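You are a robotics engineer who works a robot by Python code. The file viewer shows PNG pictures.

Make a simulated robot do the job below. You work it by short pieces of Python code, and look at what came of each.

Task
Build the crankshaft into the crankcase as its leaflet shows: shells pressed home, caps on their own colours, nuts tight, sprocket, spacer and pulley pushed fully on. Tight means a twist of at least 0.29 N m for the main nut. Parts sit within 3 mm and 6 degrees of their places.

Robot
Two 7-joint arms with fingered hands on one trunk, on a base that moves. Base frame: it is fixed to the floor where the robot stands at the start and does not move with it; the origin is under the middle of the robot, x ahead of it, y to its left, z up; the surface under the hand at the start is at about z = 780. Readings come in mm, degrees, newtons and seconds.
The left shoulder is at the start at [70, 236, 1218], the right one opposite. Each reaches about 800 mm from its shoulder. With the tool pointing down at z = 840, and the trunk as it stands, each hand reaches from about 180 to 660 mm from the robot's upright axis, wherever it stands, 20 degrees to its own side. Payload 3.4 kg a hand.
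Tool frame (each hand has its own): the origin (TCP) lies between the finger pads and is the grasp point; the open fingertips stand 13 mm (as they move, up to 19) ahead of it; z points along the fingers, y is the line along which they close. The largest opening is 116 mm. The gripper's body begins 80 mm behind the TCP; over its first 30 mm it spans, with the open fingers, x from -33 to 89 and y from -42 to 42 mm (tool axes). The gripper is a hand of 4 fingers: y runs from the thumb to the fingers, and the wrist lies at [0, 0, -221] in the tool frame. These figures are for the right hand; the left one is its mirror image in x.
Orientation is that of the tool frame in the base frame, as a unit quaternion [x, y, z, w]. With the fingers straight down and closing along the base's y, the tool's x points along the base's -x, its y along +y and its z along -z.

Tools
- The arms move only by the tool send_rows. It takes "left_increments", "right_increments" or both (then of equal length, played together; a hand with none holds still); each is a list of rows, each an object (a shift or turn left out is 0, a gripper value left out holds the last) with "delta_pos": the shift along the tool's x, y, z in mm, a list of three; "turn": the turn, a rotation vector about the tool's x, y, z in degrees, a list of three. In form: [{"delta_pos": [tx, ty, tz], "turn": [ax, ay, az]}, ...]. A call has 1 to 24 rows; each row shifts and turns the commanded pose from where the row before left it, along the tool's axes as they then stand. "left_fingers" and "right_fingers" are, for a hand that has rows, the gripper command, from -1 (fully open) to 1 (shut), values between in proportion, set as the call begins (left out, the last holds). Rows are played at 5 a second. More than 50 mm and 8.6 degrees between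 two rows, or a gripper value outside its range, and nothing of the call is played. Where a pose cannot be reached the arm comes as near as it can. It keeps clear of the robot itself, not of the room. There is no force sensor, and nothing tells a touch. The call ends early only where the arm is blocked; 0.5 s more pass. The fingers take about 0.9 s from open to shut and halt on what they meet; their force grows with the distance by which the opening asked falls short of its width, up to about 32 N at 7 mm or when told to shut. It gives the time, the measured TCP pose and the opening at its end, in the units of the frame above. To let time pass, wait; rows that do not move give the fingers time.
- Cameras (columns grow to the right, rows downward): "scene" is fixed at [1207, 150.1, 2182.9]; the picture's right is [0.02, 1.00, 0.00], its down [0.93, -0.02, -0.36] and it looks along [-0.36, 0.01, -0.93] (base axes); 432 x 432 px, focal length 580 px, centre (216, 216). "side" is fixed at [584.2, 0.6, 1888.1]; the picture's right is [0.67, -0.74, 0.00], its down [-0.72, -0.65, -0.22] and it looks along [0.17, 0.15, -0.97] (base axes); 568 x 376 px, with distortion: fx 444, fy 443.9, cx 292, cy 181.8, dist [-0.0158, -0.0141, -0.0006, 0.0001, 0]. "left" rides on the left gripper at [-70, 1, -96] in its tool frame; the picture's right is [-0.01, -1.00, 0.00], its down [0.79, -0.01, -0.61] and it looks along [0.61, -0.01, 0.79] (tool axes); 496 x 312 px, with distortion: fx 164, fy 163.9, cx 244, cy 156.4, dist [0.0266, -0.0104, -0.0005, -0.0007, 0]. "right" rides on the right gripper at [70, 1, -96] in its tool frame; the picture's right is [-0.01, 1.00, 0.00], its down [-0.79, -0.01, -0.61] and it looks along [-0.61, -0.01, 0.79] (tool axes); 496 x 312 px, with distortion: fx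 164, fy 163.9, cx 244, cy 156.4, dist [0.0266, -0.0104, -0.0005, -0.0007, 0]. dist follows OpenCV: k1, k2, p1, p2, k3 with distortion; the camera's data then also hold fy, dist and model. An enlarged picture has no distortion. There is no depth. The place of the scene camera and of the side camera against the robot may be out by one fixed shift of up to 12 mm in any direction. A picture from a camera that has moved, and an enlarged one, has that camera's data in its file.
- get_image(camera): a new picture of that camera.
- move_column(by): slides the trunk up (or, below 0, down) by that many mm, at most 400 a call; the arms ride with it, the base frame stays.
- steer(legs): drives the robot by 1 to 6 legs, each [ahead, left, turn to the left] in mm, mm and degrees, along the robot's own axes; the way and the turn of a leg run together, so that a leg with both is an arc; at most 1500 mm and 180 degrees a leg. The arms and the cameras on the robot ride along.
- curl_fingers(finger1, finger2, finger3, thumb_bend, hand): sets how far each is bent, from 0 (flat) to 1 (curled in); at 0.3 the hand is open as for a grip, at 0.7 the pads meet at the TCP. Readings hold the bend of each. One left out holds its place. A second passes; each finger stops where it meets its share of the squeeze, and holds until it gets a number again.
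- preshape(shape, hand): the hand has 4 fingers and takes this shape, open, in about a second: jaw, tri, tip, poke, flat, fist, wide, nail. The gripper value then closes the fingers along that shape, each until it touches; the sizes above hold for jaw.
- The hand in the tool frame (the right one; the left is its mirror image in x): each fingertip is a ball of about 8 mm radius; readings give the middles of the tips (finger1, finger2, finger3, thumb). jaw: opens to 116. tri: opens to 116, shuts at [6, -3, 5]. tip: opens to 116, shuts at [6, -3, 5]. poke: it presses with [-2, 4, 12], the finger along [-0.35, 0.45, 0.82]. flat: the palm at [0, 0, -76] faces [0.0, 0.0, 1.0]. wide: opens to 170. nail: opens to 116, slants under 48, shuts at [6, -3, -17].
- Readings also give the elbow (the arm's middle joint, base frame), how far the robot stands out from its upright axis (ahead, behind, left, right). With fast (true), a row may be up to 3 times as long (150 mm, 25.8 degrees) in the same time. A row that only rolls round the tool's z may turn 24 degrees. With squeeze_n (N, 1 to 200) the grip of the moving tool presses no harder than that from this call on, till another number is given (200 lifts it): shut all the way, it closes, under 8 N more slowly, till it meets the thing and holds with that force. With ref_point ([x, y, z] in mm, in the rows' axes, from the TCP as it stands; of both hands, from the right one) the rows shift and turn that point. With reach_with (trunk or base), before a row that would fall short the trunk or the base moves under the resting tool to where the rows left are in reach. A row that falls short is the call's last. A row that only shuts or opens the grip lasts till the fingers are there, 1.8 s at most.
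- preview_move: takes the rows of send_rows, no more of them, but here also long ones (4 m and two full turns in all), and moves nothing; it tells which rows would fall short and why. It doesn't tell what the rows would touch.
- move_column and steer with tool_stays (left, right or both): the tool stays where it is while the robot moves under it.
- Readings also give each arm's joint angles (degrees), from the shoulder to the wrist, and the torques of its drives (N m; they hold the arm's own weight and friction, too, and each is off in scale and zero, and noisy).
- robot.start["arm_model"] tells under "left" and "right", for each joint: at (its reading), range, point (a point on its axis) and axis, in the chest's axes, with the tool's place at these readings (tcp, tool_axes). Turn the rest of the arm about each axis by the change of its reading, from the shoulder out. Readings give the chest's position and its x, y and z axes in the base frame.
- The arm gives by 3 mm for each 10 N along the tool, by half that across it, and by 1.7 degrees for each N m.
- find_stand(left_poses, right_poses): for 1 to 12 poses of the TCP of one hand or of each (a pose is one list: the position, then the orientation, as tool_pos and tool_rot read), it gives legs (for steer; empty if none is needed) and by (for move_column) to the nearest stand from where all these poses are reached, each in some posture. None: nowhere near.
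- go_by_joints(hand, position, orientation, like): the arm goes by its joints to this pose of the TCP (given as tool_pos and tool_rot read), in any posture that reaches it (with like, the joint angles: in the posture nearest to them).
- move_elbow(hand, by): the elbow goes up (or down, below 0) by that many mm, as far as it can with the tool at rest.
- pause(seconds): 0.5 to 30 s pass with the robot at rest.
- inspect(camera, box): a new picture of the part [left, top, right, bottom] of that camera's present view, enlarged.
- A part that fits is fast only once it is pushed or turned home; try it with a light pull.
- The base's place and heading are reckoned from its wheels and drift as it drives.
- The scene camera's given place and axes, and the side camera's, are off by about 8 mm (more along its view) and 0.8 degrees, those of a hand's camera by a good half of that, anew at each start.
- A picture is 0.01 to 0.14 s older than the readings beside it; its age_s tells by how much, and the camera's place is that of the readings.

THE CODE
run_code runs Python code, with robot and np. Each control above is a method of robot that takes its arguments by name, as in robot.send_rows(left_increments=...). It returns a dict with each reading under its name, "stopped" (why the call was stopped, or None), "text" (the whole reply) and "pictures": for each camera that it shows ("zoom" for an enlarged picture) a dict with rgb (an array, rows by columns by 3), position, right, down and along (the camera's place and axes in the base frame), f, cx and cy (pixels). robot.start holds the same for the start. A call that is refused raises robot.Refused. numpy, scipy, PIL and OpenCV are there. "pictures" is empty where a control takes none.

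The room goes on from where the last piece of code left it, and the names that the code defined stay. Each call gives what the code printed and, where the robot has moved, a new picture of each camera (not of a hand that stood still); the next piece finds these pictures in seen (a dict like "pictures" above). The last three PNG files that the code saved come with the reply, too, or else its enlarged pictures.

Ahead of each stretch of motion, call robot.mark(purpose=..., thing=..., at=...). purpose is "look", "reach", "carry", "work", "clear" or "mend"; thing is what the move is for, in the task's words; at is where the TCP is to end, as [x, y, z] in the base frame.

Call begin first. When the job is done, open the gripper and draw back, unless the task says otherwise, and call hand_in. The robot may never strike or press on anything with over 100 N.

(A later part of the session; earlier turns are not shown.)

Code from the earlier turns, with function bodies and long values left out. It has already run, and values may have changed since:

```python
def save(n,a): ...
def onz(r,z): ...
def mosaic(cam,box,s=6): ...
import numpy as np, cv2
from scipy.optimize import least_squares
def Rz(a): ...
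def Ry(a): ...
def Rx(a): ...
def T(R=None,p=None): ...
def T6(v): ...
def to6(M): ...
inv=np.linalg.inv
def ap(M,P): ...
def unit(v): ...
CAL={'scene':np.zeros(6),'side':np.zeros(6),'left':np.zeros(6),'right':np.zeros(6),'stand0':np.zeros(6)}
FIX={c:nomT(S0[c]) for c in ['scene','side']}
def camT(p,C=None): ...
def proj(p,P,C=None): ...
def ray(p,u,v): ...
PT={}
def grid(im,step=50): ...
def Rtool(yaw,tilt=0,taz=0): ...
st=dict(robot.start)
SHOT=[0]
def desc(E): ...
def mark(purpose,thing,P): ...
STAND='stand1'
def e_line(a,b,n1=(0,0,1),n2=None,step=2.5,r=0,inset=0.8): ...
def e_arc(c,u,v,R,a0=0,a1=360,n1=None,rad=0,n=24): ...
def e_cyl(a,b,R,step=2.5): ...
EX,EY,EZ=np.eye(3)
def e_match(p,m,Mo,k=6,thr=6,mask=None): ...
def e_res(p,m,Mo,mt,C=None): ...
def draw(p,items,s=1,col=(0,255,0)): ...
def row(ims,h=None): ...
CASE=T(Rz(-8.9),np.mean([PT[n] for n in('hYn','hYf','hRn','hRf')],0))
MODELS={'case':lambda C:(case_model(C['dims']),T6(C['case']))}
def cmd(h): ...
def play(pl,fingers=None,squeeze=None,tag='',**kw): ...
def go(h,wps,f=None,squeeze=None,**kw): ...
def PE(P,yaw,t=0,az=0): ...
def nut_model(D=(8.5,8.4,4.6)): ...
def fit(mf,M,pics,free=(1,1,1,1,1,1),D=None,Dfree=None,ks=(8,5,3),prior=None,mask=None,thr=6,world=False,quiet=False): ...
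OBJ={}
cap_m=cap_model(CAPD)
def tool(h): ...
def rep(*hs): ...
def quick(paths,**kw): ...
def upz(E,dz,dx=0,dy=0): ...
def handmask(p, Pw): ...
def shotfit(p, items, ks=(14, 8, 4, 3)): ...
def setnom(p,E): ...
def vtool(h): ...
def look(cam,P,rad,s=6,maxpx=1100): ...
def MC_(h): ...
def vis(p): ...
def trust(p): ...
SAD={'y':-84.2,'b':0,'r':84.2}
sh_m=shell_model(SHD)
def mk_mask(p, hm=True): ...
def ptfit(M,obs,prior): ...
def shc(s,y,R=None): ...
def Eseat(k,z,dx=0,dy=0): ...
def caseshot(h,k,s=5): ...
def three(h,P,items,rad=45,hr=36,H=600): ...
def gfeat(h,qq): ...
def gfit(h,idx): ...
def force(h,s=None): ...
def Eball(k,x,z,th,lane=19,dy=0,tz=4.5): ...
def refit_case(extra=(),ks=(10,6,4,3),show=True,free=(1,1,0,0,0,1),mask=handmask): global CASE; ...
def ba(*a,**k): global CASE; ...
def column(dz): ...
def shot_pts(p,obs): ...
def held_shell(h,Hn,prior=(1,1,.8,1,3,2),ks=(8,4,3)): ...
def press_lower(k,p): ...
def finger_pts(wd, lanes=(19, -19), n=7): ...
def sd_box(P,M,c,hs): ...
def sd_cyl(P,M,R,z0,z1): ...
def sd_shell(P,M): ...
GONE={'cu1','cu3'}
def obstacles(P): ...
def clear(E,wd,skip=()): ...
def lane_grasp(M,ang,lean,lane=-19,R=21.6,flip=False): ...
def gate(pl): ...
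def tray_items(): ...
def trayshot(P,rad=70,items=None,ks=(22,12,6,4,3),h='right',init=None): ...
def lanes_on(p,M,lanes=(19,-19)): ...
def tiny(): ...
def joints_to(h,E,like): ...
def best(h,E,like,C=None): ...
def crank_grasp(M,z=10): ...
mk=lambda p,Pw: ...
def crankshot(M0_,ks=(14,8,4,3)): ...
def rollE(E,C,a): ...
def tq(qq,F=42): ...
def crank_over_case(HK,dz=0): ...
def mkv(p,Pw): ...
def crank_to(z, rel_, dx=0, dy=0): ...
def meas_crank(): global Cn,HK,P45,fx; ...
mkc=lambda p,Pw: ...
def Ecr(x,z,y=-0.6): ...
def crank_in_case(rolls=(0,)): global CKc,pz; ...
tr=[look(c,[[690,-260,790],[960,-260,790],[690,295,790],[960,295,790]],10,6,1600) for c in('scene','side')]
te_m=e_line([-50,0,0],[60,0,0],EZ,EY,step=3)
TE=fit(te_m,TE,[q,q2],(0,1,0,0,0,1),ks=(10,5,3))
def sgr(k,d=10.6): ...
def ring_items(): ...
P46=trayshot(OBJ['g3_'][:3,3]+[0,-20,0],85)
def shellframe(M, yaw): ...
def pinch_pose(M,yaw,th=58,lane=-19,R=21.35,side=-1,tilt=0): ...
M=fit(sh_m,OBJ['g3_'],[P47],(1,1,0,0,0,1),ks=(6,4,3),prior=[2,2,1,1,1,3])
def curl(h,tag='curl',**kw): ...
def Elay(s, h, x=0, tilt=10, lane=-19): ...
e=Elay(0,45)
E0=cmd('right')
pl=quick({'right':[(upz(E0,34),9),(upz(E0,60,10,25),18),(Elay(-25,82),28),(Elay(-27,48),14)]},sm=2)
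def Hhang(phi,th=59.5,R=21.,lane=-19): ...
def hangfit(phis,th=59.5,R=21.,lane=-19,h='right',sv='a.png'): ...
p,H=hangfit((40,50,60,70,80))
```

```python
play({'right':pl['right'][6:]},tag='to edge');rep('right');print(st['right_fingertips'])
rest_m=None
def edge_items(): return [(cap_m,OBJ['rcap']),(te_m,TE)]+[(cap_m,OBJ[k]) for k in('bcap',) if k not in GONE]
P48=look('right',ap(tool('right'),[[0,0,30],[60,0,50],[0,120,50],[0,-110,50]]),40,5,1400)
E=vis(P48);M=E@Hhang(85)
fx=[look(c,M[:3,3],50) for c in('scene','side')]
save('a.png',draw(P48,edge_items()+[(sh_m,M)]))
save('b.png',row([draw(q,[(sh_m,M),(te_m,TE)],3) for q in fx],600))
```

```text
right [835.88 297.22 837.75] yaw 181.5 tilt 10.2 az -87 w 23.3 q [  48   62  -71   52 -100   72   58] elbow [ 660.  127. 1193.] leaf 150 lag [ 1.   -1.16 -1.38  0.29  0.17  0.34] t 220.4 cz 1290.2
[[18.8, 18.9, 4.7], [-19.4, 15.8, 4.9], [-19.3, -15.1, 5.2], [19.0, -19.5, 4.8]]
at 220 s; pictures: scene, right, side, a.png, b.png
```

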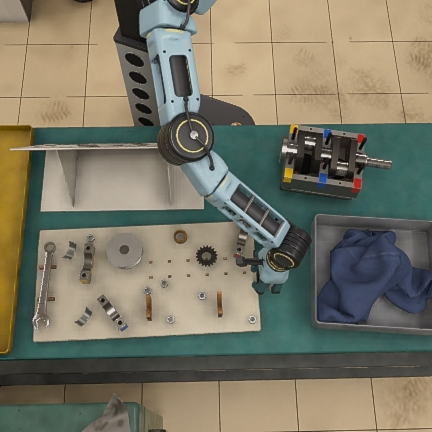

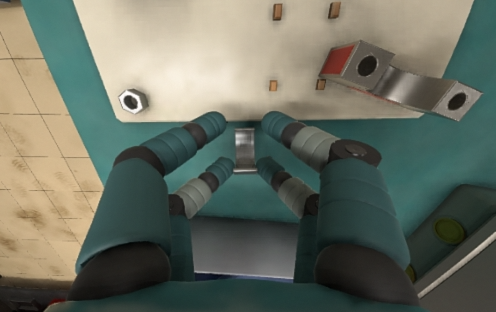

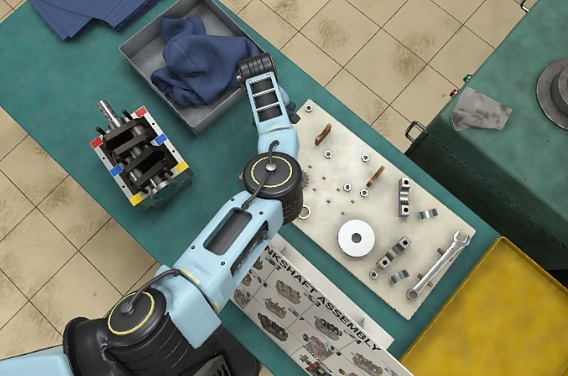

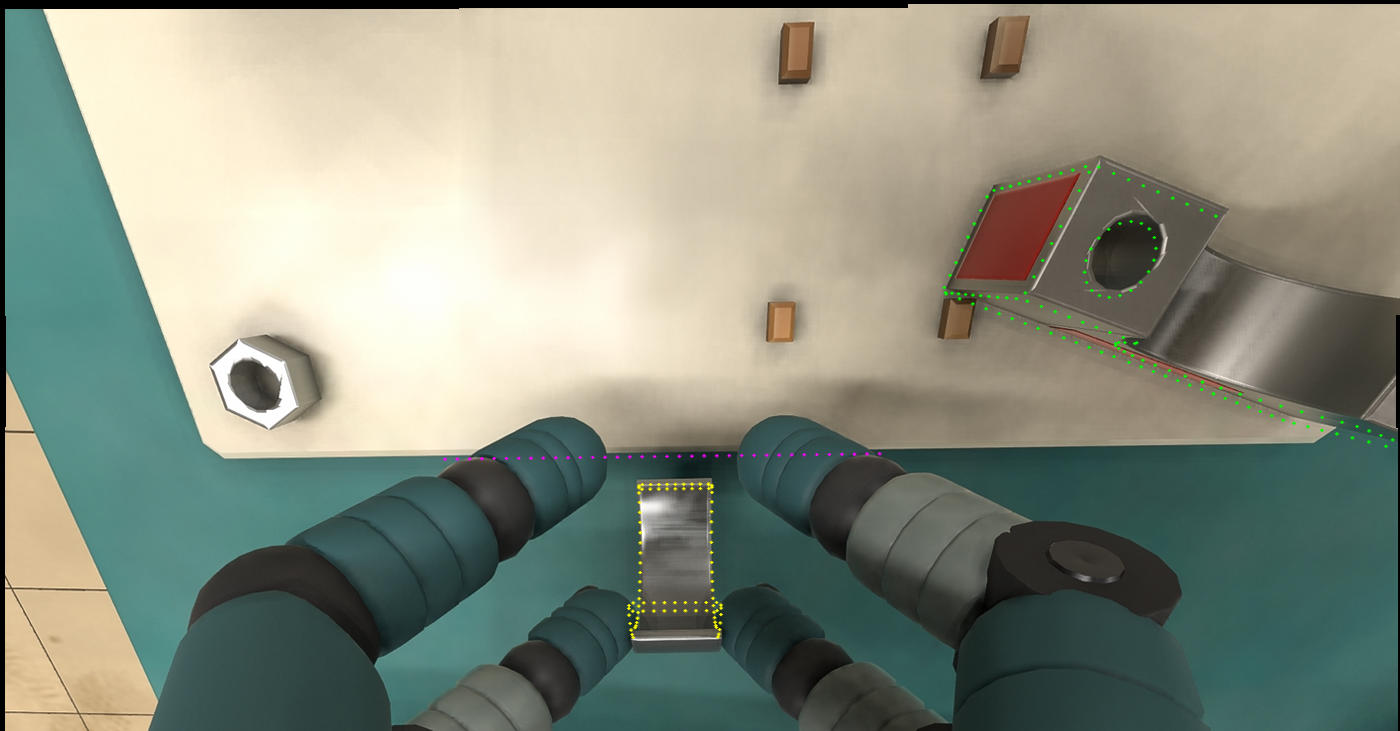

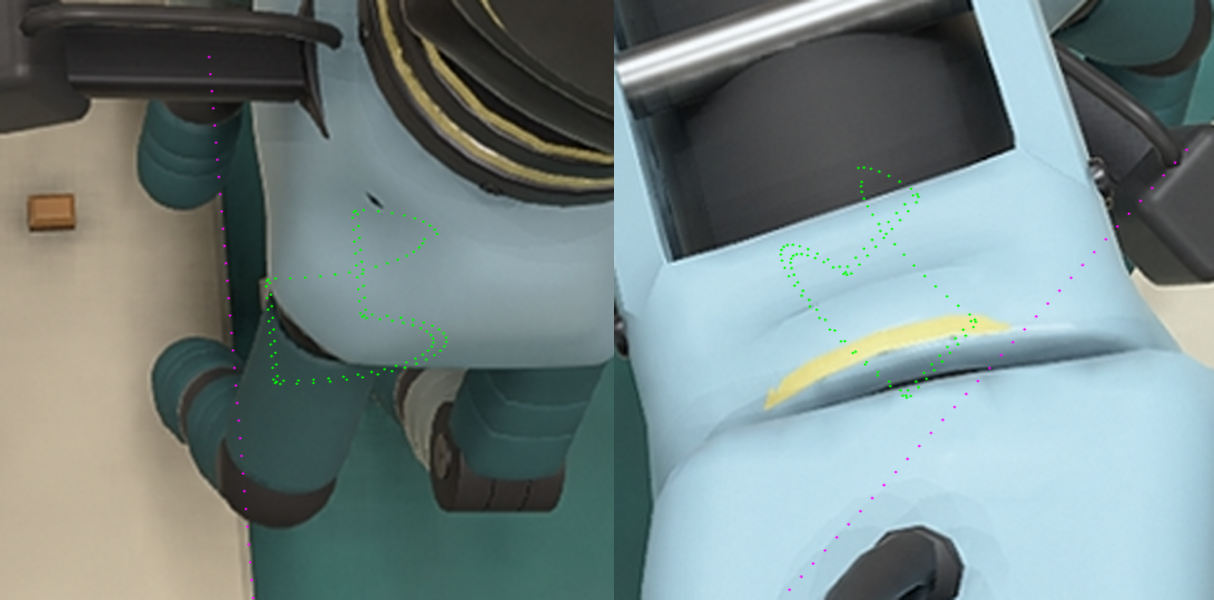

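```python
shotfit(P48,[(cap_m,OBJ['rcap']),(te_m,TE)],ks=(14,8,4,3));print(desc(vis(P48)),desc(cmd('right')))
p=look('right',ap(tool('right'),[-12,0,20]),24,6,900)
ims=[]
save('a.png',grid(cv2.resize(p['rgb'],None,fx=2,fy=2,interpolation=cv2.INTER_CUBIC),50))
print(p['rgb'].shape,p['f'])
E=vis(p)
for th,phi in((60,85),(75,75),(80,70),(70,80)):
    M=E@Hhang(phi,th);print(th,phi,[np.round(2*proj(p,ap(M,[shc(s,y,R) for y in(-1,1)]))).astype(int).ravel().tolist() for s in(-1,1) for R in(20.25,22.45)])
```

```text
shot [-0.23 -0.35  2.26  0.08  0.06  0.33] 117 0.33
[836.   297.8  835.52] yaw 181.2 tilt 10.2 az -88 [834.7  297.92 836.22] yaw 181.8 tilt 10.0 az -88
(402, 408, 3) 984.0
60 85 [[551, 544, 257, 545], [553, 570, 255, 572], [523, 178, 288, 180], [522, 163, 289, 165]]
75 75 [[547, 587, 263, 589], [548, 617, 262, 618], [524, 152, 287, 154], [522, 133, 288, 135]]
80 70 [[545, 601, 265, 602], [547, 632, 264, 633], [524, 134, 286, 137], [523, 114, 287, 116]]
70 80 [[548, 571, 262, 573], [550, 599, 260, 601], [523, 170, 288, 172], [522, 154, 289, 156]]
at 220 s; pictures: a.png
```

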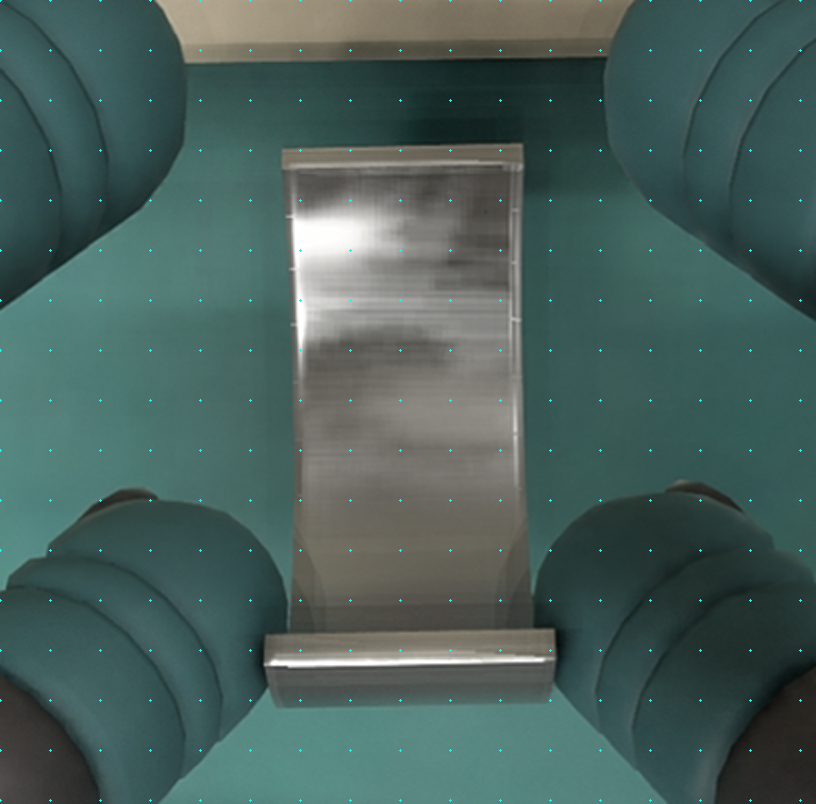

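```python
def cornerfit(p,obs,x0=(75,75,21),lane=-19,sc=2):
    E=vis(p);Pm=np.array([shc(s,y,R) for s in(-1,1) for R in(20.25,22.45) for y in(-1,1)]);o=np.array(obs,float)/sc
    def mk_(x): return E@T(Rz(x[4]),[0,x[3],0])@Hhang(x[1],x[0],x[2],lane)
    s=least_squares(lambda x:np.r_[(proj(p,ap(mk_(x),Pm))-o).ravel()/.7,(x[2]-21.3)/1.5],np.r_[x0,0,0]);print(s.x,np.abs(s.fun).max().round(1),np.sqrt(np.diag(np.linalg.inv(s.jac.T@s.jac))));return mk_(s.x)
M=cornerfit(p,[(555,630),(265,635),(556,660),(264,665),(523,166),(283,170),(523,144),(283,149)])
Ej=vis(P48)@inv(vis(p))
print('B',ap(inv(TE)@M,[shc(1,0,20.25),shc(1,0,22.45)]),'A',ap(inv(TE)@M,shc(-1,0)),'ball',ap(inv(TE)@vis(p),[-19,0,5]),'O',ap(inv(TE)@M,[0,0,0]))
tiny()
```

```text
[71.24 72.73 17.94 -0.13 -1.32] 2.2 [1.62 0.28 0.14 0.05 0.2 ]
B [[1.41 5.27 6.47]
 [1.42 4.34 4.47]] A [ 1.22 24.51 43.3 ] ball [ 1.49 26.8  37.22] O [ 1.33 13.83 24.82]
at 220 s; pictures: z.png
```

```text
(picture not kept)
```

```python
trust(P48)
mark('work','grey shell',Elay(45,21.5)[:3,3])
x_=1.3
path=[(-27,37),(-22,36.6),(-15,40.1),(-8,42.3),(0,43.1),(10,43),(22,42),(30,39),(38,31),(45,21.5)]
pl=quick({'right':[(Elay(s_,h_,x_),7) for s_,h_ in path]},sm=.8);assert gate(pl)
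play(pl,tag='lay over');rep('right');print(st['right_fingertips'],force('right'))
P49=look('right',ap(tool('right'),[[-20,0,10]]),50,6,800);save('a.png',P49['rgb'])
```

```text
right 14 rows; min leaf 142 max err 0.0 end [ 39  69 -72  58 -95  63  55] [ 664.   81. 1200.] margin [105  77  75  46  64  44 115]
right [840.5  226.03 810.47] yaw 182.0 tilt 9.7 az -87 w 23.3 q [ 38  70 -72  58 -94  63  55] elbow [ 663.   78. 1204.] leaf 154 lag [ 0.17 -2.25 -0.73  0.27 -0.33 -0.19] t 223.6 cz 1290.3
[[18.8, 18.9, 4.7], [-19.4, 15.8, 4.9], [-19.3, -15.1, 5.2], [19.0, -19.5, 4.8]] [ 0.98  0.93 -0.1   0.24 -0.17  0.07]
at 224 s; pictures: scene, right, side, a.png
```

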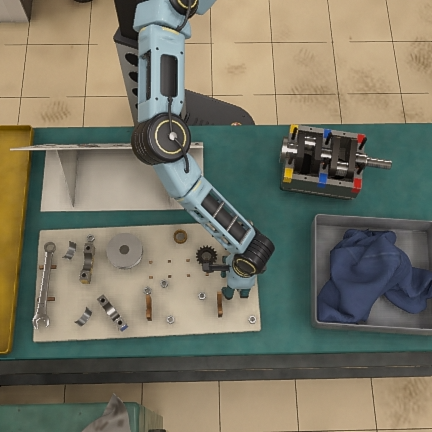

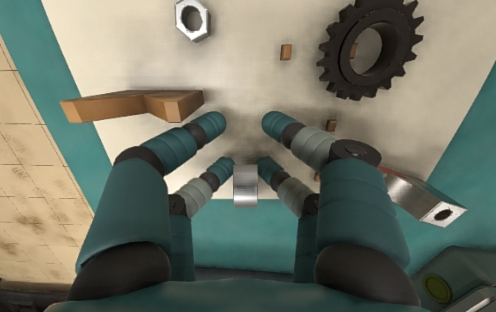

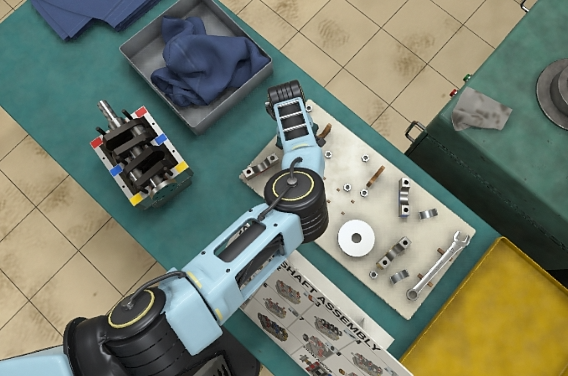

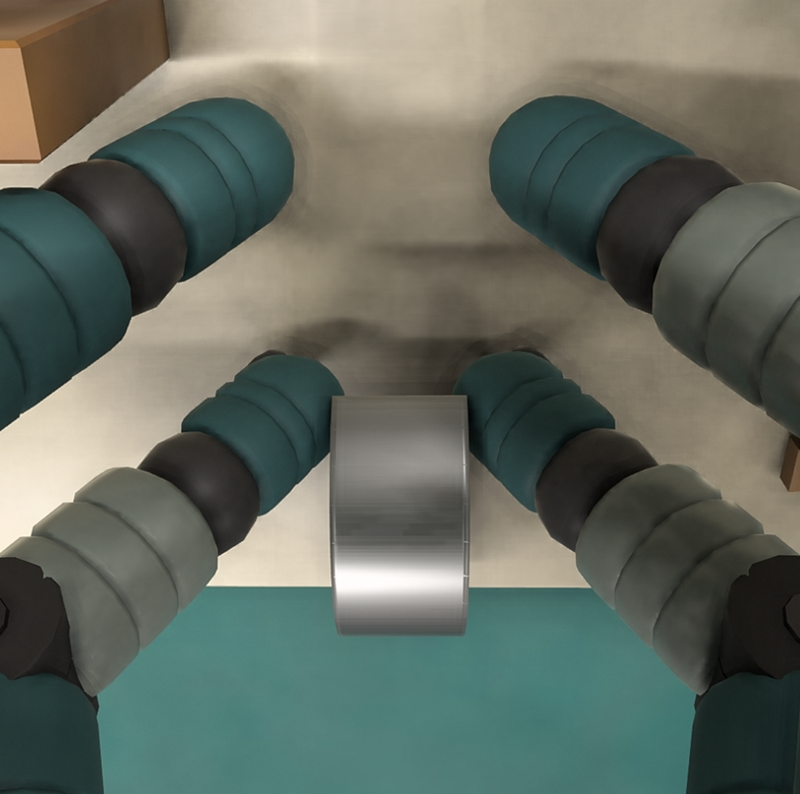

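```python
curl('right',finger2=.615,finger3=.615);print(st['right_fingertips'],st['right_bend'],st['clock'])
def arch(x,y,yaw): return T(Rz(yaw)@Rx(180),[x,y,790-0.93])
def archfit(M0_,sv='a.png',hand=True,reg=True):
    fx=[look(c,M0_[:3,3]+[0,0,10],40) for c in('scene','side')]
    p=look('right',M0_[:3,3]+[0,0,10],50,6,800)
    return p,fx
b=ap(tool('right'),[-19,0,5]);A0=arch(b[0]-.6,b[1]+20,91.8)
p,fx=archfit(A0)
save('a.png',row([draw(q,[(sh_m,A0)],3 if q['cam'] in FIX else 1) for q in [p]+fx],600))
```

```text
[[18.8, 18.9, 4.7], [-18.4, 18.6, 5.2], [-18.6, -16.8, 5.3], [19.0, -19.5, 4.8]] [0.63, 0.63, 0.64, 0.62] 224.5
at 225 s; pictures: scene, side, a.png
```

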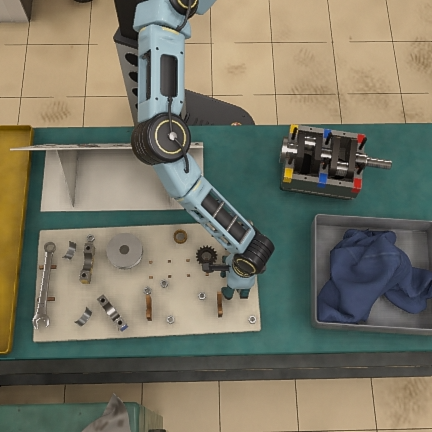

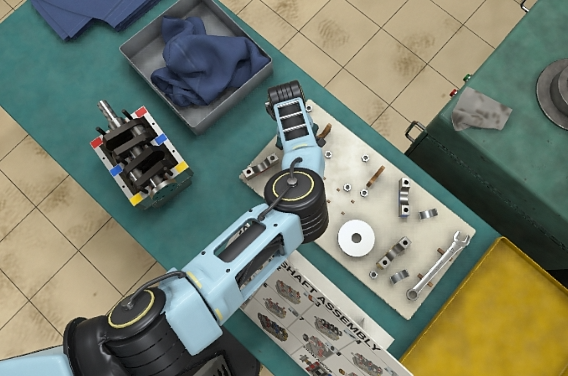

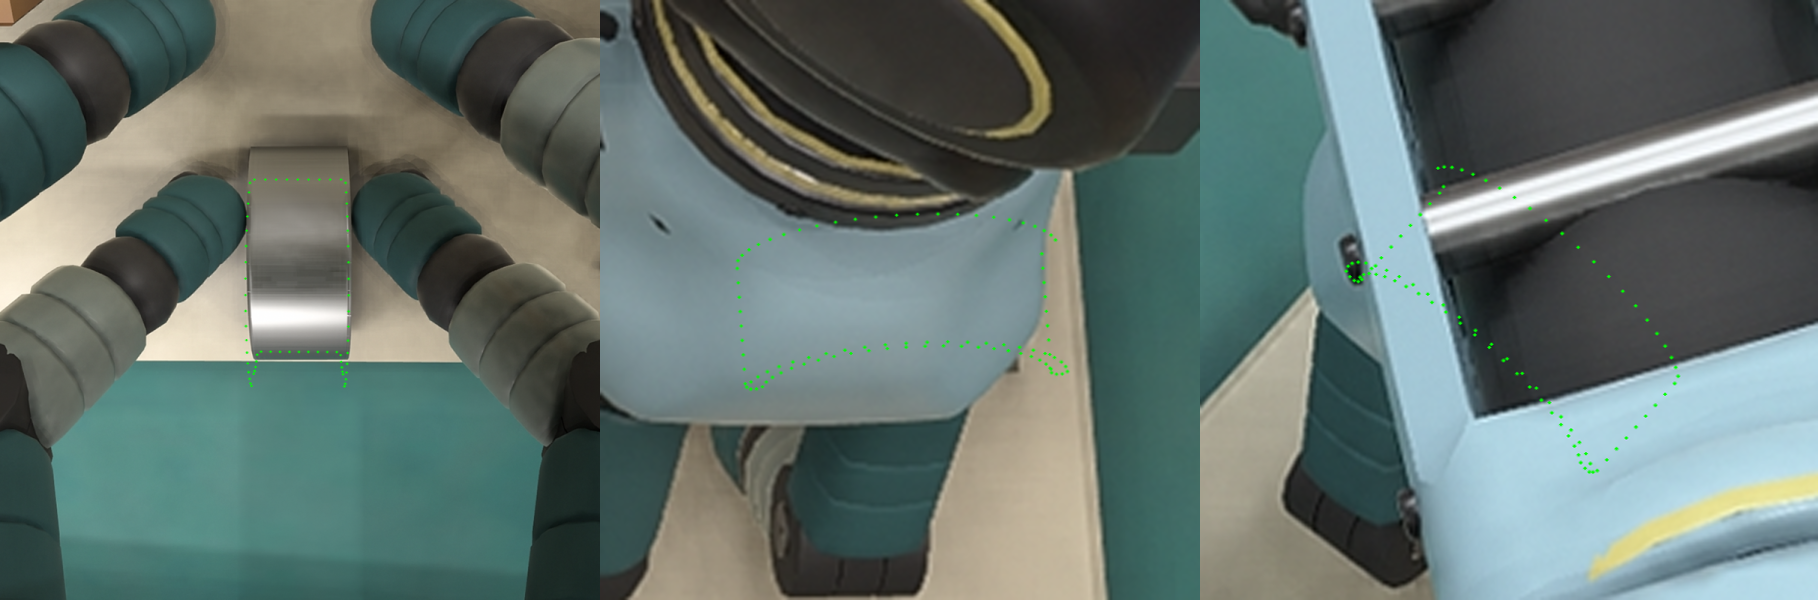

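```python
q=tr[0];print(q['rgb'].shape)
nut_m=nut_model()
uv={'n0':(405,100),'n1':(747,417),'n2':(847,375),'n3':(886,591),'n4':(1074,449),'n5':(1377,591)}
NUTS={};ims=[]
for k,(u,v) in uv.items():
    c=onz(ray(q,u,v),798.4);res=[]
    for a in(0,15,30,45):
        M=fit(nut_m,T(Rz(a),[c[0],c[1],790]),tr,(1,1,0,0,0,1),ks=(4,3,2),prior=[1,1,1,1,1,10],quiet=True)
        sc=sum(len(e_match(x,nut_m,M,1,6)[0]) for x in tr);res.append((sc,M))
    sc,M=max(res,key=lambda x:x[0]);NUTS[k]=M;print(k,to6(M),[r[0] for r in res])
    ims.append(np.vstack([cv2.resize(draw(x,[(nut_m,M)],4)[int(4*w[1])-150:int(4*w[1])+150,int(4*w[0])-150:int(4*w[0])+150],(300,300)) for x in tr for w in [proj(x,M[:3,3][None]+[0,0,4])[0]]]))
save('a.png',np.hstack(ims))
```

```text
(720, 1464, 3)
n0 [ 717.92 -124.56  790.      0.      0.     46.95] [66, 56, 71, 65]
n1 [855.31  20.35 790.     0.     0.    22.05] [55, 57, 54, 54]
n2 [838.75  60.94 790.     0.     0.    18.73] [58, 60, 62, 45]
n3 [927.24  77.48 790.     0.     0.    27.93] [45, 66, 69, 61]
n4 [871.5  152.34 790.     0.     0.    -4.35] [63, 73, 68, 69]
n5 [931.26 272.25 790.     0.     0.    63.52] [56, 56, 44, 61]
at 225 s; pictures: a.png
```

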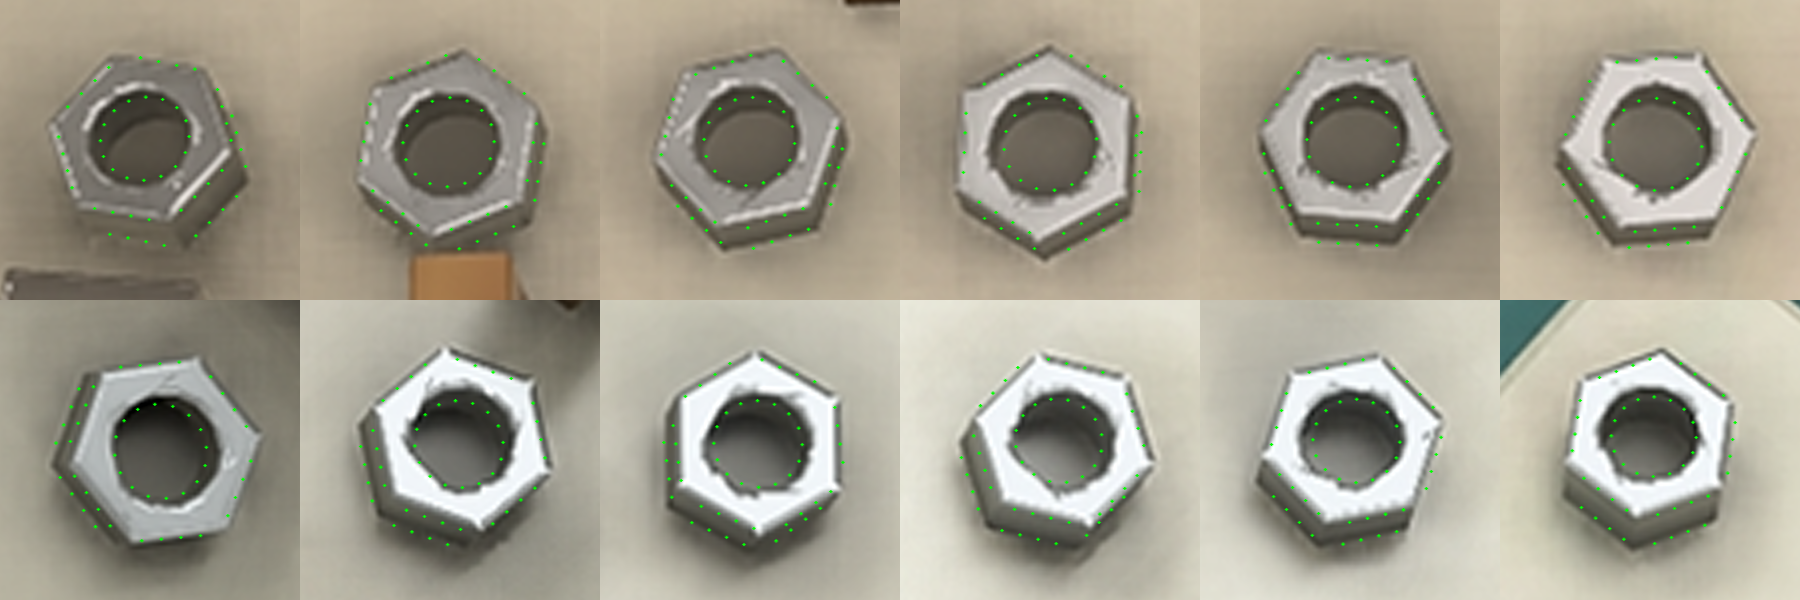

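```python
Ds=[]
for k in NUTS:
    M,D=fit(nut_model,NUTS[k],tr,(1,1,0,0,0,1),D=(8.5,8.6,5.3),Dfree=(1,1,1),ks=(3,2),quiet=True);Ds.append(D)
NUTD=np.median(Ds,0);print(np.round(Ds,2),NUTD);nut_m=nut_model(NUTD)
for k in NUTS: NUTS[k]=fit(nut_m,NUTS[k],tr,(1,1,0,0,0,1),ks=(3,2),quiet=True);print(k,to6(NUTS[k]))
NUT={k:v[:2,3] for k,v in NUTS.items()}
def tray_items():
    l=[(cap_m,OBJ[k]) for k in('ycap','bcap','rcap') if k not in GONE]+[(sh_m,OBJ[k+'_']) for k in('g1','g2','g3') if k not in GONE]
    if 'pul' not in GONE: l.append(MODELS['pul'](CAL))
    return l+[(nut_m,v) for k,v in NUTS.items() if k not in GONE]+[(te2,TE)]
te2=np.vstack([e_line([-140,0,0],[-20,0,0],EZ,EY,step=5),e_line([20,0,0],[110,0,0],EZ,EY,step=5)])
GONE.add('g3')
arch_m=np.vstack([sh_m,e_cyl([0,-8,0],[0,8,0],22.45,1.5)])
def archshot(A0,sv='a.png'):
    P=trayshot([[730,255,826],[930,272,795],[870,150,795]],20,ks=(12,8,4,3))
    p=look('right',A0[:3,3]+[0,0,10],36,6,700)
    mk_=lambda p,Pw:(Pw[:,2]>789.5)&handmask(p,Pw)
    res=[]
    for dy in(-4,0,4):
        M=fit(arch_m,upz(A0,0,0,dy),[p],(1,1,0,0,0,1),ks=(16,8,4,3),prior=[4,2,1,1,1,3],mask=mk_,quiet=True);res.append((len(e_match(p,arch_m,M,1.5,6,mk_)[0]),M))
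    n,M=max(res,key=lambda x:x[0]);print([r[0] for r in res],to6(M)[:3],'ball in shell',ap(inv(M)@vis(p),[-19,0,5]))
    save(sv,row([draw(P,tray_items()),draw(p,[(arch_m,M)])],640));return p,M
p,A1=archshot(upz(A0,0,0,-5))
```

```text
[[8.48 9.31 5.36]
 [8.43 9.62 5.43]
 [8.55 9.67 5.45]
 [8.08 8.64 5.49]
 [8.19 8.65 5.48]
 [8.09 8.9  5.51]] [8.31 9.1  5.46]
n0 [ 718.09 -124.7   790.      0.      0.     48.9 ]
n1 [855.8   20.38 790.     0.     0.    22.35]
n2 [838.67  60.82 790.     0.     0.    14.14]
n3 [927.5   76.99 790.     0.     0.    28.17]
n4 [871.24 152.58 790.     0.     0.    -7.02]
n5 [930.96 272.47 790.     0.     0.    63.29]
shot [ 3.59  3.4  -1.72  0.56 -1.1  -0.66] 82 0.67
[838.96 226.97 813.  ] yaw 181.9 tilt 10.4 az -79 cmd [838.25 226.   809.72] yaw 181.8 tilt 10.0 az -88
[26, 37, 30] [837.61 258.69 789.07] ball in shell [-13.95   0.21 -15.62]
at 225 s; pictures: a.png
```

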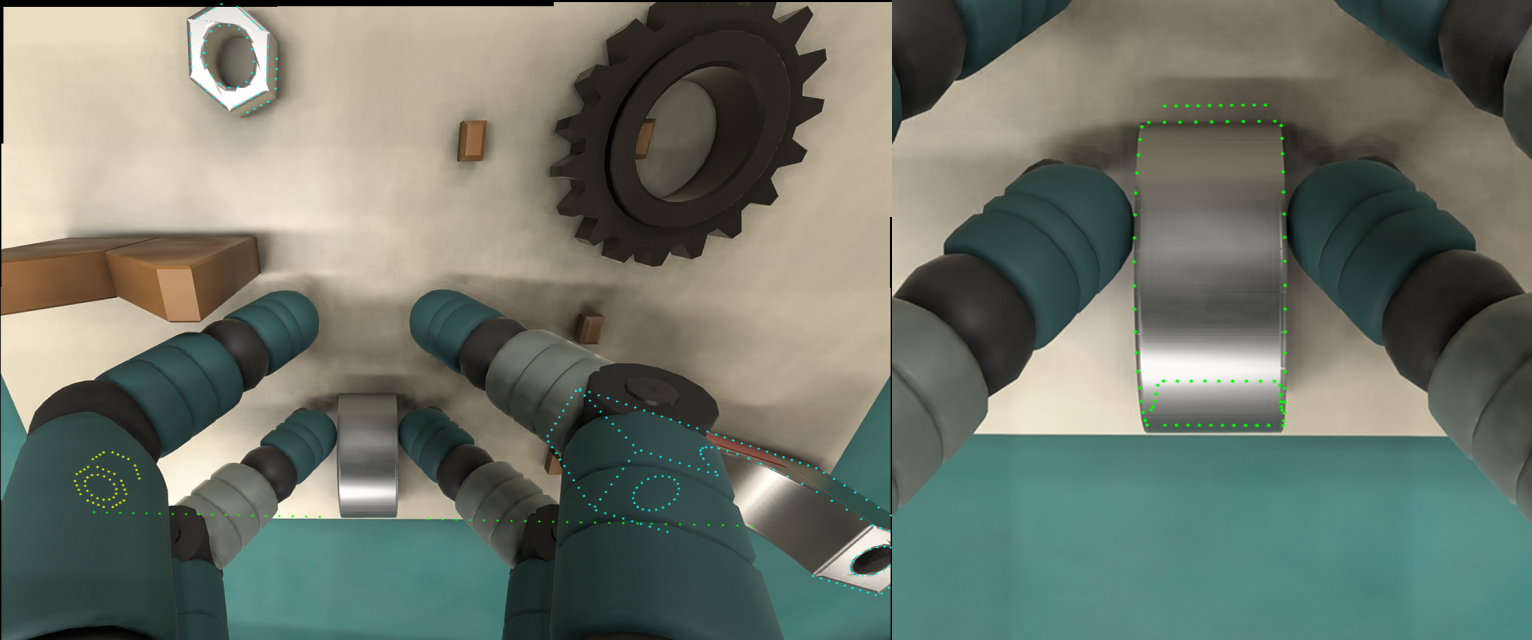

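```python
PEG={}
for i in range(6):
    PEG['h%d'%i]=PT['ph%d'%i][:2].copy();PEG['g%d'%i]=PT['pg0'][:2]+(PT['pg4'][:2]-PT['pg0'][:2])*i/4
PD=np.array([2.6,4.0,4.0])
def peg_hull(p,c,C=None):
    P=np.array([[sx*PD[0],sy*PD[1],z] for sx in(-1,1) for sy in(-1,1) for z in(0,PD[2]-.4)])@Rz(1.8).T+[c[0],c[1],790]
    h=cv2.convexHull(proj(p,P,C).astype(np.float32)*50);m=cv2.moments(h);return np.array([m['m10'],m['m01']])/m['m00']/50,m['m00']/2500
def peg_blobs(p):
    if '_pb' not in p:
        im=cv2.GaussianBlur(p['rgb'],(0,0),.8).astype(float)+1;r=(im[...,0]-im[...,2])/(im.sum(2)/3)
        m=((r>.52)&(im[...,0]>im[...,1]*1.18)).astype(np.uint8);m=cv2.morphologyEx(m,cv2.MORPH_CLOSE,np.ones((3,3)))
        cs,_=cv2.findContours(m,cv2.RETR_EXTERNAL,cv2.CHAIN_APPROX_NONE);out=[]
        for c in cs:
            mm=cv2.moments(cv2.convexHull(c))
            if mm['m00']>20: out.append((mm['m10']/mm['m00'],mm['m01']/mm['m00'],mm['m00']+len(c)/2))
        p['_pb']=np.array(out).reshape(-1,3)
    return p['_pb']
def peg_match(p,k=40):
    B=peg_blobs(p);out={}
    for n,c in PEG.items():
        if ap(inv(camT(p)),[c[0],c[1],792])[2]<20 or not len(B): continue
        u,a=peg_hull(p,c);d=np.linalg.norm(B[:,:2]-u,axis=1);i=d.argmin()
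        if d[i]<k and .72<B[i,2]/a<1.3: out[n]=(B[i,:2],B[i,2]/a,B[i,:2]-u)
    return out
for nm,x in(('scene',tr[0]),('side',tr[1]),('P46',P46),('P48',P48)):
    print(nm,{n:(round(v[1],2),np.round(v[2],1).tolist()) for n,v in peg_match(x).items()})
tiny()
```

```text
scene {'h0': (np.float64(0.89), [-0.5, -0.6]), 'g0': (np.float64(0.96), [-0.6, -0.2]), 'h1': (np.float64(0.95), [0.1, -0.5]), 'g1': (np.float64(0.91), [-0.5, 0.1]), 'h2': (np.float64(0.94), [-0.6, -0.3]), 'g2': (np.float64(0.9), [0.1, -0.1]), 'h3': (np.float64(0.91), [0.4, -0.5]), 'g3': (np.float64(0.74), [0.2, -1.7]), 'h4': (np.float64(0.93), [-0.1, -0.9]), 'g4': (np.float64(0.91), [0.3, -0.1]), 'h5': (np.float64(0.95), [0.1, -0.9]), 'g5': (np.float64(0.96), [0.5, -0.0])}
side {'h0': (np.float64(0.87), [0.6, -0.1]), 'g0': (np.float64(0.84), [0.5, -0.1]), 'h1': (np.float64(0.88), [-0.1, -0.6]), 'g1': (np.float64(0.84), [0.3, -0.4]), 'h2': (np.float64(0.8), [0.6, 0.2]), 'g2': (np.float64(0.77), [0.0, -0.3]), 'h3': (np.float64(0.76), [-0.7, 0.2]), 'h4': (np.float64(0.85), [-0.4, -0.5]), 'h5': (np.float64(0.89), [-0.5, -0.2])}
P46 {'h0': (np.float64(0.95), [-1.1, 0.6]), 'g0': (np.float64(0.99), [-0.4, 1.8]), 'g1': (np.float64(1.03), [-0.6, 0.7]), 'h2': (np.float64(0.95), [-1.9, 0.7]), 'g2': (np.float64(0.95), [-1.1, 1.5]), 'h4': (np.float64(0.96), [-0.3, 1.8]), 'g4': (np.float64(0.9), [-0.1, 2.0]), 'h5': (np.float64(1.0), [-0.0, 2.2])}
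P48 {'h4': (np.float64(0.96), [5.3, -2.8]), 'h5': (np.float64(1.01), [4.0, -1.4]), 'g5': (np.float64(1.02), [0.7, -0.5])}
at 225 s; pictures: z.png
```

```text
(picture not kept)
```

```python
def shotfit2(p,items,ks=(12,8,4,3),pk=45,quiet=False):
    m=np.vstack([np.c_[ap(M,m[:,:3]),m[:,3:6]@M[:3,:3].T,m[:,6:9]@M[:3,:3].T,m[:,9:12]@M[:3,:3].T,m[:,12]] for m,M in items])
    x=np.zeros(6);CAL[p['shot']]=x;pm=peg_match(p,pk)
    def fp(y): return np.ravel([(peg_hull(p,PEG[n],{**CAL,p['shot']:y})[0]-v[0])*1.5 for n,v in pm.items()])
    pri=lambda y:(to6(inv(MC_(p['cam'])@np.eye(4))@np.eye(4)) if False else to6(MC_(p['cam'])@T6(y)@inv(MC_(p['cam'])))/[1.5,1.5,1.5,.2,.2,.2])
    if pm: x=least_squares(lambda y:np.r_[fp(y),pri(y)*2],x,loss='cauchy',f_scale=3,diff_step=None,x_scale=1,jac='3-point').x
    for k in ks:
        CAL[p['shot']]=x;mt=e_match(p,m,np.eye(4),k,mask=p.get('mask'))
        s=least_squares(lambda y:np.r_[e_res(p,m,np.eye(4),mt,{**CAL,p['shot']:y})*.6,fp(y),pri(y)*2],x,loss='cauchy',f_scale=max(1.,k/4));x=s.x
    CAL[p['shot']]=x
    if not quiet: print('shot',to6(MC_(p['cam'])@T6(x)@inv(MC_(p['cam']))),len(mt[0]),np.median(np.abs(s.fun)).round(2),'pegs',list(pm),fp(x).round(1))
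def peg_hull(p,c,C=None):
    P=np.array([[sx*PD[0],sy*PD[1],z] for sx in(-1,1) for sy in(-1,1) for z in(0,PD[2]-.4)])@Rz(1.8).T+[c[0],c[1],790]
    u=proj(p,P,C);u0=u.mean(0);h=u[cv2.convexHull((u-u0).astype(np.float32),returnPoints=False).ravel()]-u0
    n=np.roll(h,-1,0);cr=h[:,0]*n[:,1]-h[:,1]*n[:,0];A_=cr.sum()/2;return u0+((h+n)*cr[:,None]).sum(0)/6/A_,abs(A_)
def wide(h,s=3.4,box=(50,0,446,260)):
    p=mosaic(h,list(box),s);p['stand']=STAND;p['shot']=f'shot_{h}_{SHOT[0]}';setnom(p,vtool(h));p['mask']=handmask;return p
def reg(h='right',items=None,**kw):
    p=wide(h);shotfit2(p,items or tray_items(),**kw);print(desc(vis(p)),'| read',desc(tool(h)),'| cmd',desc(cmd(h)));return p
arch_m=np.vstack([e_arc([0,s*9.05,0],-EZ,EX,22.45,-84,84,n1=s*EY,rad=1,n=24) for s in(-1,1)]+[e_cyl([0,-8,0],[0,8,0],22.45,1.)]+[e_line([s*22.43,-9,-.98],[s*22.43,9,-.98],EZ,s*EX,step=1.) for s in(-1,1)])
def archshot(A0,sv='a.png',lane=-19):
    P=reg()
    p=look('right',A0[:3,3]+[0,0,10],36,6,700)
    def mk_(p,Pw):
        L_=ap(inv(A0),Pw);far=(np.abs(L_[:,1])>8.9)&((Pw-camT(p)[:3,3])@unit(np.r_[(A0[:3,3]-camT(p)[:3,3])[:2],0])>np.linalg.norm((A0[:3,3]-camT(p)[:3,3])[:2])+12)
        return (Pw[:,2]>789.5)&handmask(p,Pw)&~far
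    res=[]
    for dy in(-3,0,3):
        M=fit(arch_m,A0@T(None,[dy,0,0]),[p],(1,1,0,0,0,1),ks=(16,8,4,3),prior=[4,2,1,1,1,3],mask=mk_,quiet=True);res.append((len(e_match(p,arch_m,M,1.5,6,mk_)[0]),M))
    n,M=max(res,key=lambda x:x[0]);print([r[0] for r in res],to6(M)[:3],'ball in shell',ap(inv(M)@vis(p),[lane,0,5]))
    M2=fit(arch_m,M,[p],(1,1,1,0,0,1),ks=(6,4,3),prior=[4,2,4,1,1,3],mask=mk_,quiet=True);print('free z: ball',ap(inv(M2)@vis(p),[lane,0,5]))
    save(sv,row([draw(P,tray_items()),draw(p,[(arch_m,M)])],560));return p,M
p,A1=archshot(A1)
```

```text
shot [-0.45  0.04  0.21 -0.11 -0.03 -0.19] 79 0.43 pegs ['h3', 'g4'] [-1.5 -1.6 -0.  -0.9]
[840.35 226.2  810.11] yaw 182.2 tilt 9.7 az -86 | read [840.4  225.79 810.4 ] yaw 182.0 tilt 9.7 az -86 | cmd [838.25 226.   809.72] yaw 181.8 tilt 10.0 az -88
[40, 40, 39] [838.84 256.8  789.07] ball in shell [-12.75   0.32 -12.92]
free z: ball [-13.44   0.3  -13.72]
at 225 s; pictures: a.png
```

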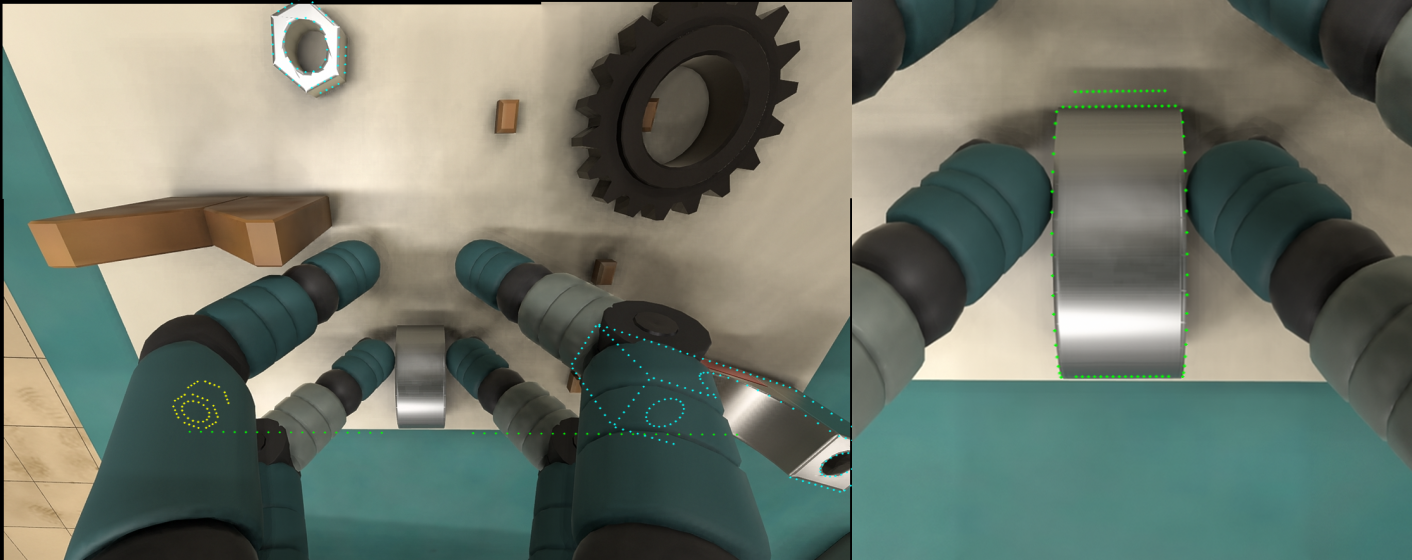

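```python
def crown_pose(A,R=21.1,tilt=10,yaw=182,lane=-19):
    return shellframe(A,yaw)@T(None,[0,0,-R])@T(Ry(tilt))@T(None,[-lane,0,-5])
A2=A1@T(None,[0.35,0,0.4])   # between the two fits
trust(p);G=crown_pose(A2);print(desc(G),desc(cmd('right')))
mark('reach','grey shell',G[:3,3])
go('right',[(upz(cmd('right'),.1),.06),(G,6)],sm=.7,squeeze=30);print(st['right_fingertips'])
p,A1=archshot(A1)
```

```text
[839.6  239.32 817.99] yaw 182.5 tilt 10.0 az -88 [840.35 226.2  810.11] yaw 182.2 tilt 9.7 az -86
[[18.8, 18.9, 4.7], [-18.5, 21.4, 3.8], [-19.2, -20.8, 5.1], [19.0, -19.5, 4.8]]
shot [-0.45 -0.56  1.08 -0.   -0.02 -0.19] 72 0.43 pegs ['h3', 'h4', 'g4'] [-1.1 -0.2 -3.6  2.9  0.4 -2.9]
[838.08 239.28 817.59] yaw 182.7 tilt 10.2 az -87 | read [837.53 239.   818.73] yaw 182.5 tilt 10.3 az -87 | cmd [839.6  239.32 817.99] yaw 182.5 tilt 10.0 az -88
[25, 25, 19] [838.93 257.02 789.07] ball in shell [  0.12  -1.67 -20.22]
free z: ball [ -0.27  -1.69 -20.65]
at 226 s; pictures: scene, right, side, a.png
```

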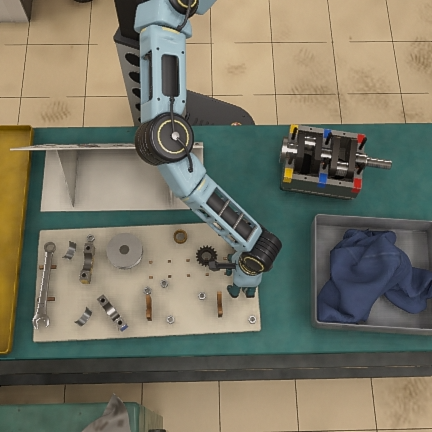

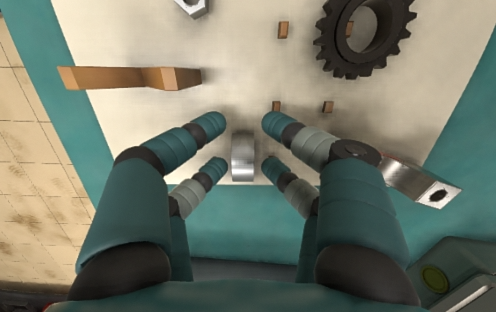

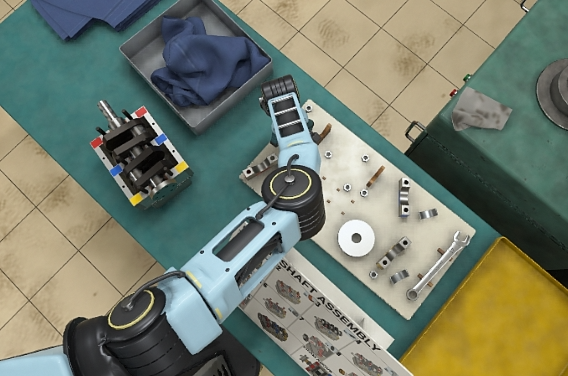

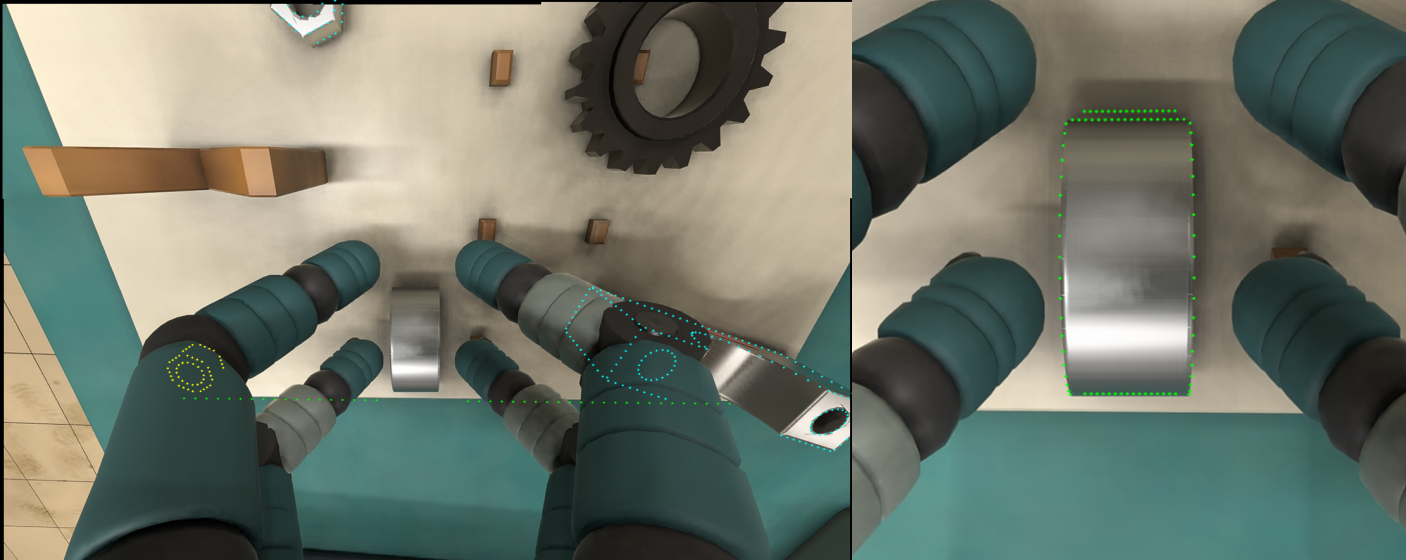

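```python
E=cmd('right');d=A1[:3,:3]@np.array([0.1,1.2,-0.4]);E=T(None,d)@E
go('right',[(E,3)],sm=0,squeeze=2)
p,A1=archshot(A1,'b.png')
t=ap(inv(A1)@vis(p),[-19,0,5])
if abs(t[0])<.9 and 19.9<-t[2]<21.5:
    curl('right',finger2=.7,finger3=.7);print(st['right_fingertips'],st['clock'])
    p=look('right',A1[:3,3]+[0,0,10],36,6,700);save('b.png',draw(p,[(arch_m,A1)]))
```

```text
shot [-0.07 -0.18  0.56 -0.01 -0.01 -0.06] 77 0.4 pegs ['h3', 'h4', 'g4'] [-1.2 -1.  -3.8  1.9  0.3 -3.9]
[838.86 239.12 818.58] yaw 182.6 tilt 10.2 az -87 | read [838.67 239.15 819.14] yaw 182.6 tilt 10.3 az -87 | cmd [840.79 239.47 818.39] yaw 182.5 tilt 10.0 az -88
[26, 26, 23] [838.98 257.15 789.07] ball in shell [ -0.19  -0.94 -21.21]
free z: ball [ -0.5   -0.96 -21.64]
[[18.8, 18.9, 4.7], [-19.3, 18.4, 3.8], [-19.1, -19.0, 5.2], [19.0, -19.5, 4.8]] 227.3
at 227 s; pictures: scene, side, b.png
```

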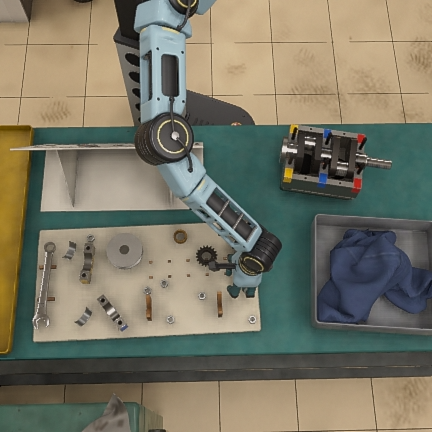

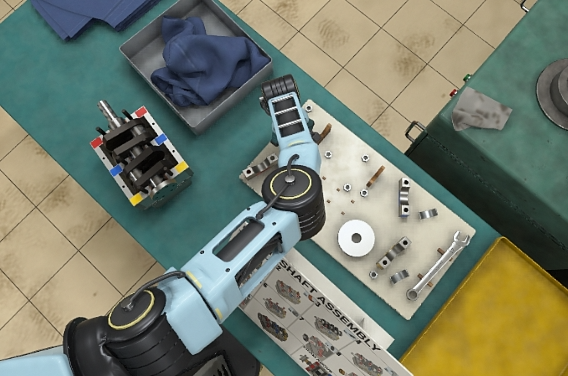

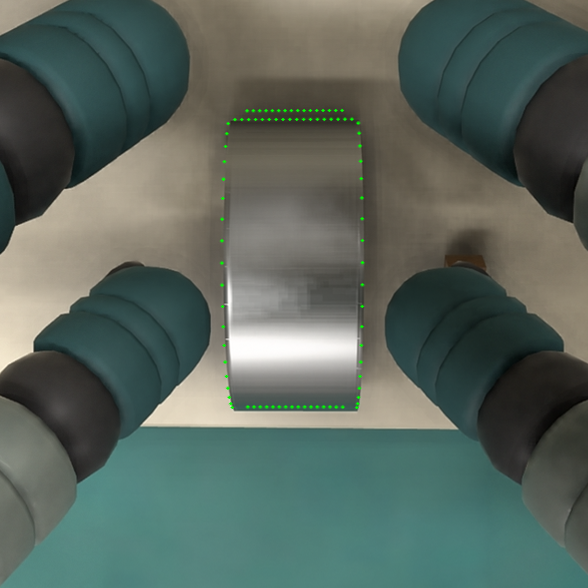

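```python
E=upz(cmd('right'),-0.35);play({'right':[E]*5},tag='wait');print(st['right_fingertips'],st['clock'])
tips=np.array(st['right_fingertips'])
if tips[1,1]-tips[2,1]<33.5:
    mark('carry','grey shell',ap(CASE,[0,SAD['y'],50]))
    go('right',[(upz(E,25),7)],sm=1);print(st['right_fingertips'])
Hc=inv(PE([0,0,0],182)@T(Ry(10))@T(None,[19,0,-5]))@PE([0,0,0],182)@T(None,[0,0,21.2])
def crownfit(tilt=10,sv='a.png',lane=-19):
    E=tool('right');b=ap(E,[lane,0,5]);yaw=np.degrees(np.arctan2(E[1,1],E[0,1]));A=PE(b,yaw)@T(None,[0,0,21.2])
    p=look('right',A[:3,3]+[0,0,10],36,6,700);m=arch_m.copy();m[:,2]+=21.2
    cp=camT(p)[:3,3]
    def mk_(p,Pw):
        L_=ap(inv(A),Pw);return (L_[:,2]<3)&handmask(p,Pw)&~((np.abs(L_[:,1])>8.9)&(L_[:,0]<-12))&~((L_[:,0]<-21)&(L_[:,2]>-3))
    res=[]
    for r_ in(-16,-8,0,8,16):
        M=fit(m,A@T(None,[0,0,-21.2])@T(Ry(r_)),[p],ks=(10,6,4,3),prior=[1,1,1,1,10,2],mask=mk_,quiet=True)@T(None,[0,0,21.2]);res.append((len(e_match(p,arch_m,M,1.5,6,mk_)[0]),M))
    n,M=max(res,key=lambda x:x[0]);print([r[0] for r in res],'shell vs level hang',to6(inv(A)@M),'ball',ap(inv(M),b))
    save(sv,draw(p,[(arch_m,M)]));return p,inv(vis(p))@M
p,H=crownfit()
```

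```text
[[18.8, 18.9, 4.7], [-18.8, 17.5, 4.2], [-18.7, -17.3, 4.8], [19.0, -19.5, 4.8]] 228.6
[33, 34, 36, 36, 37] shell vs level hang [-0.18  0.12  0.51 -0.16 -3.42  0.21] ball [ -1.11  -0.06 -21.68]
at 229 s; pictures: scene, side, a.png
```

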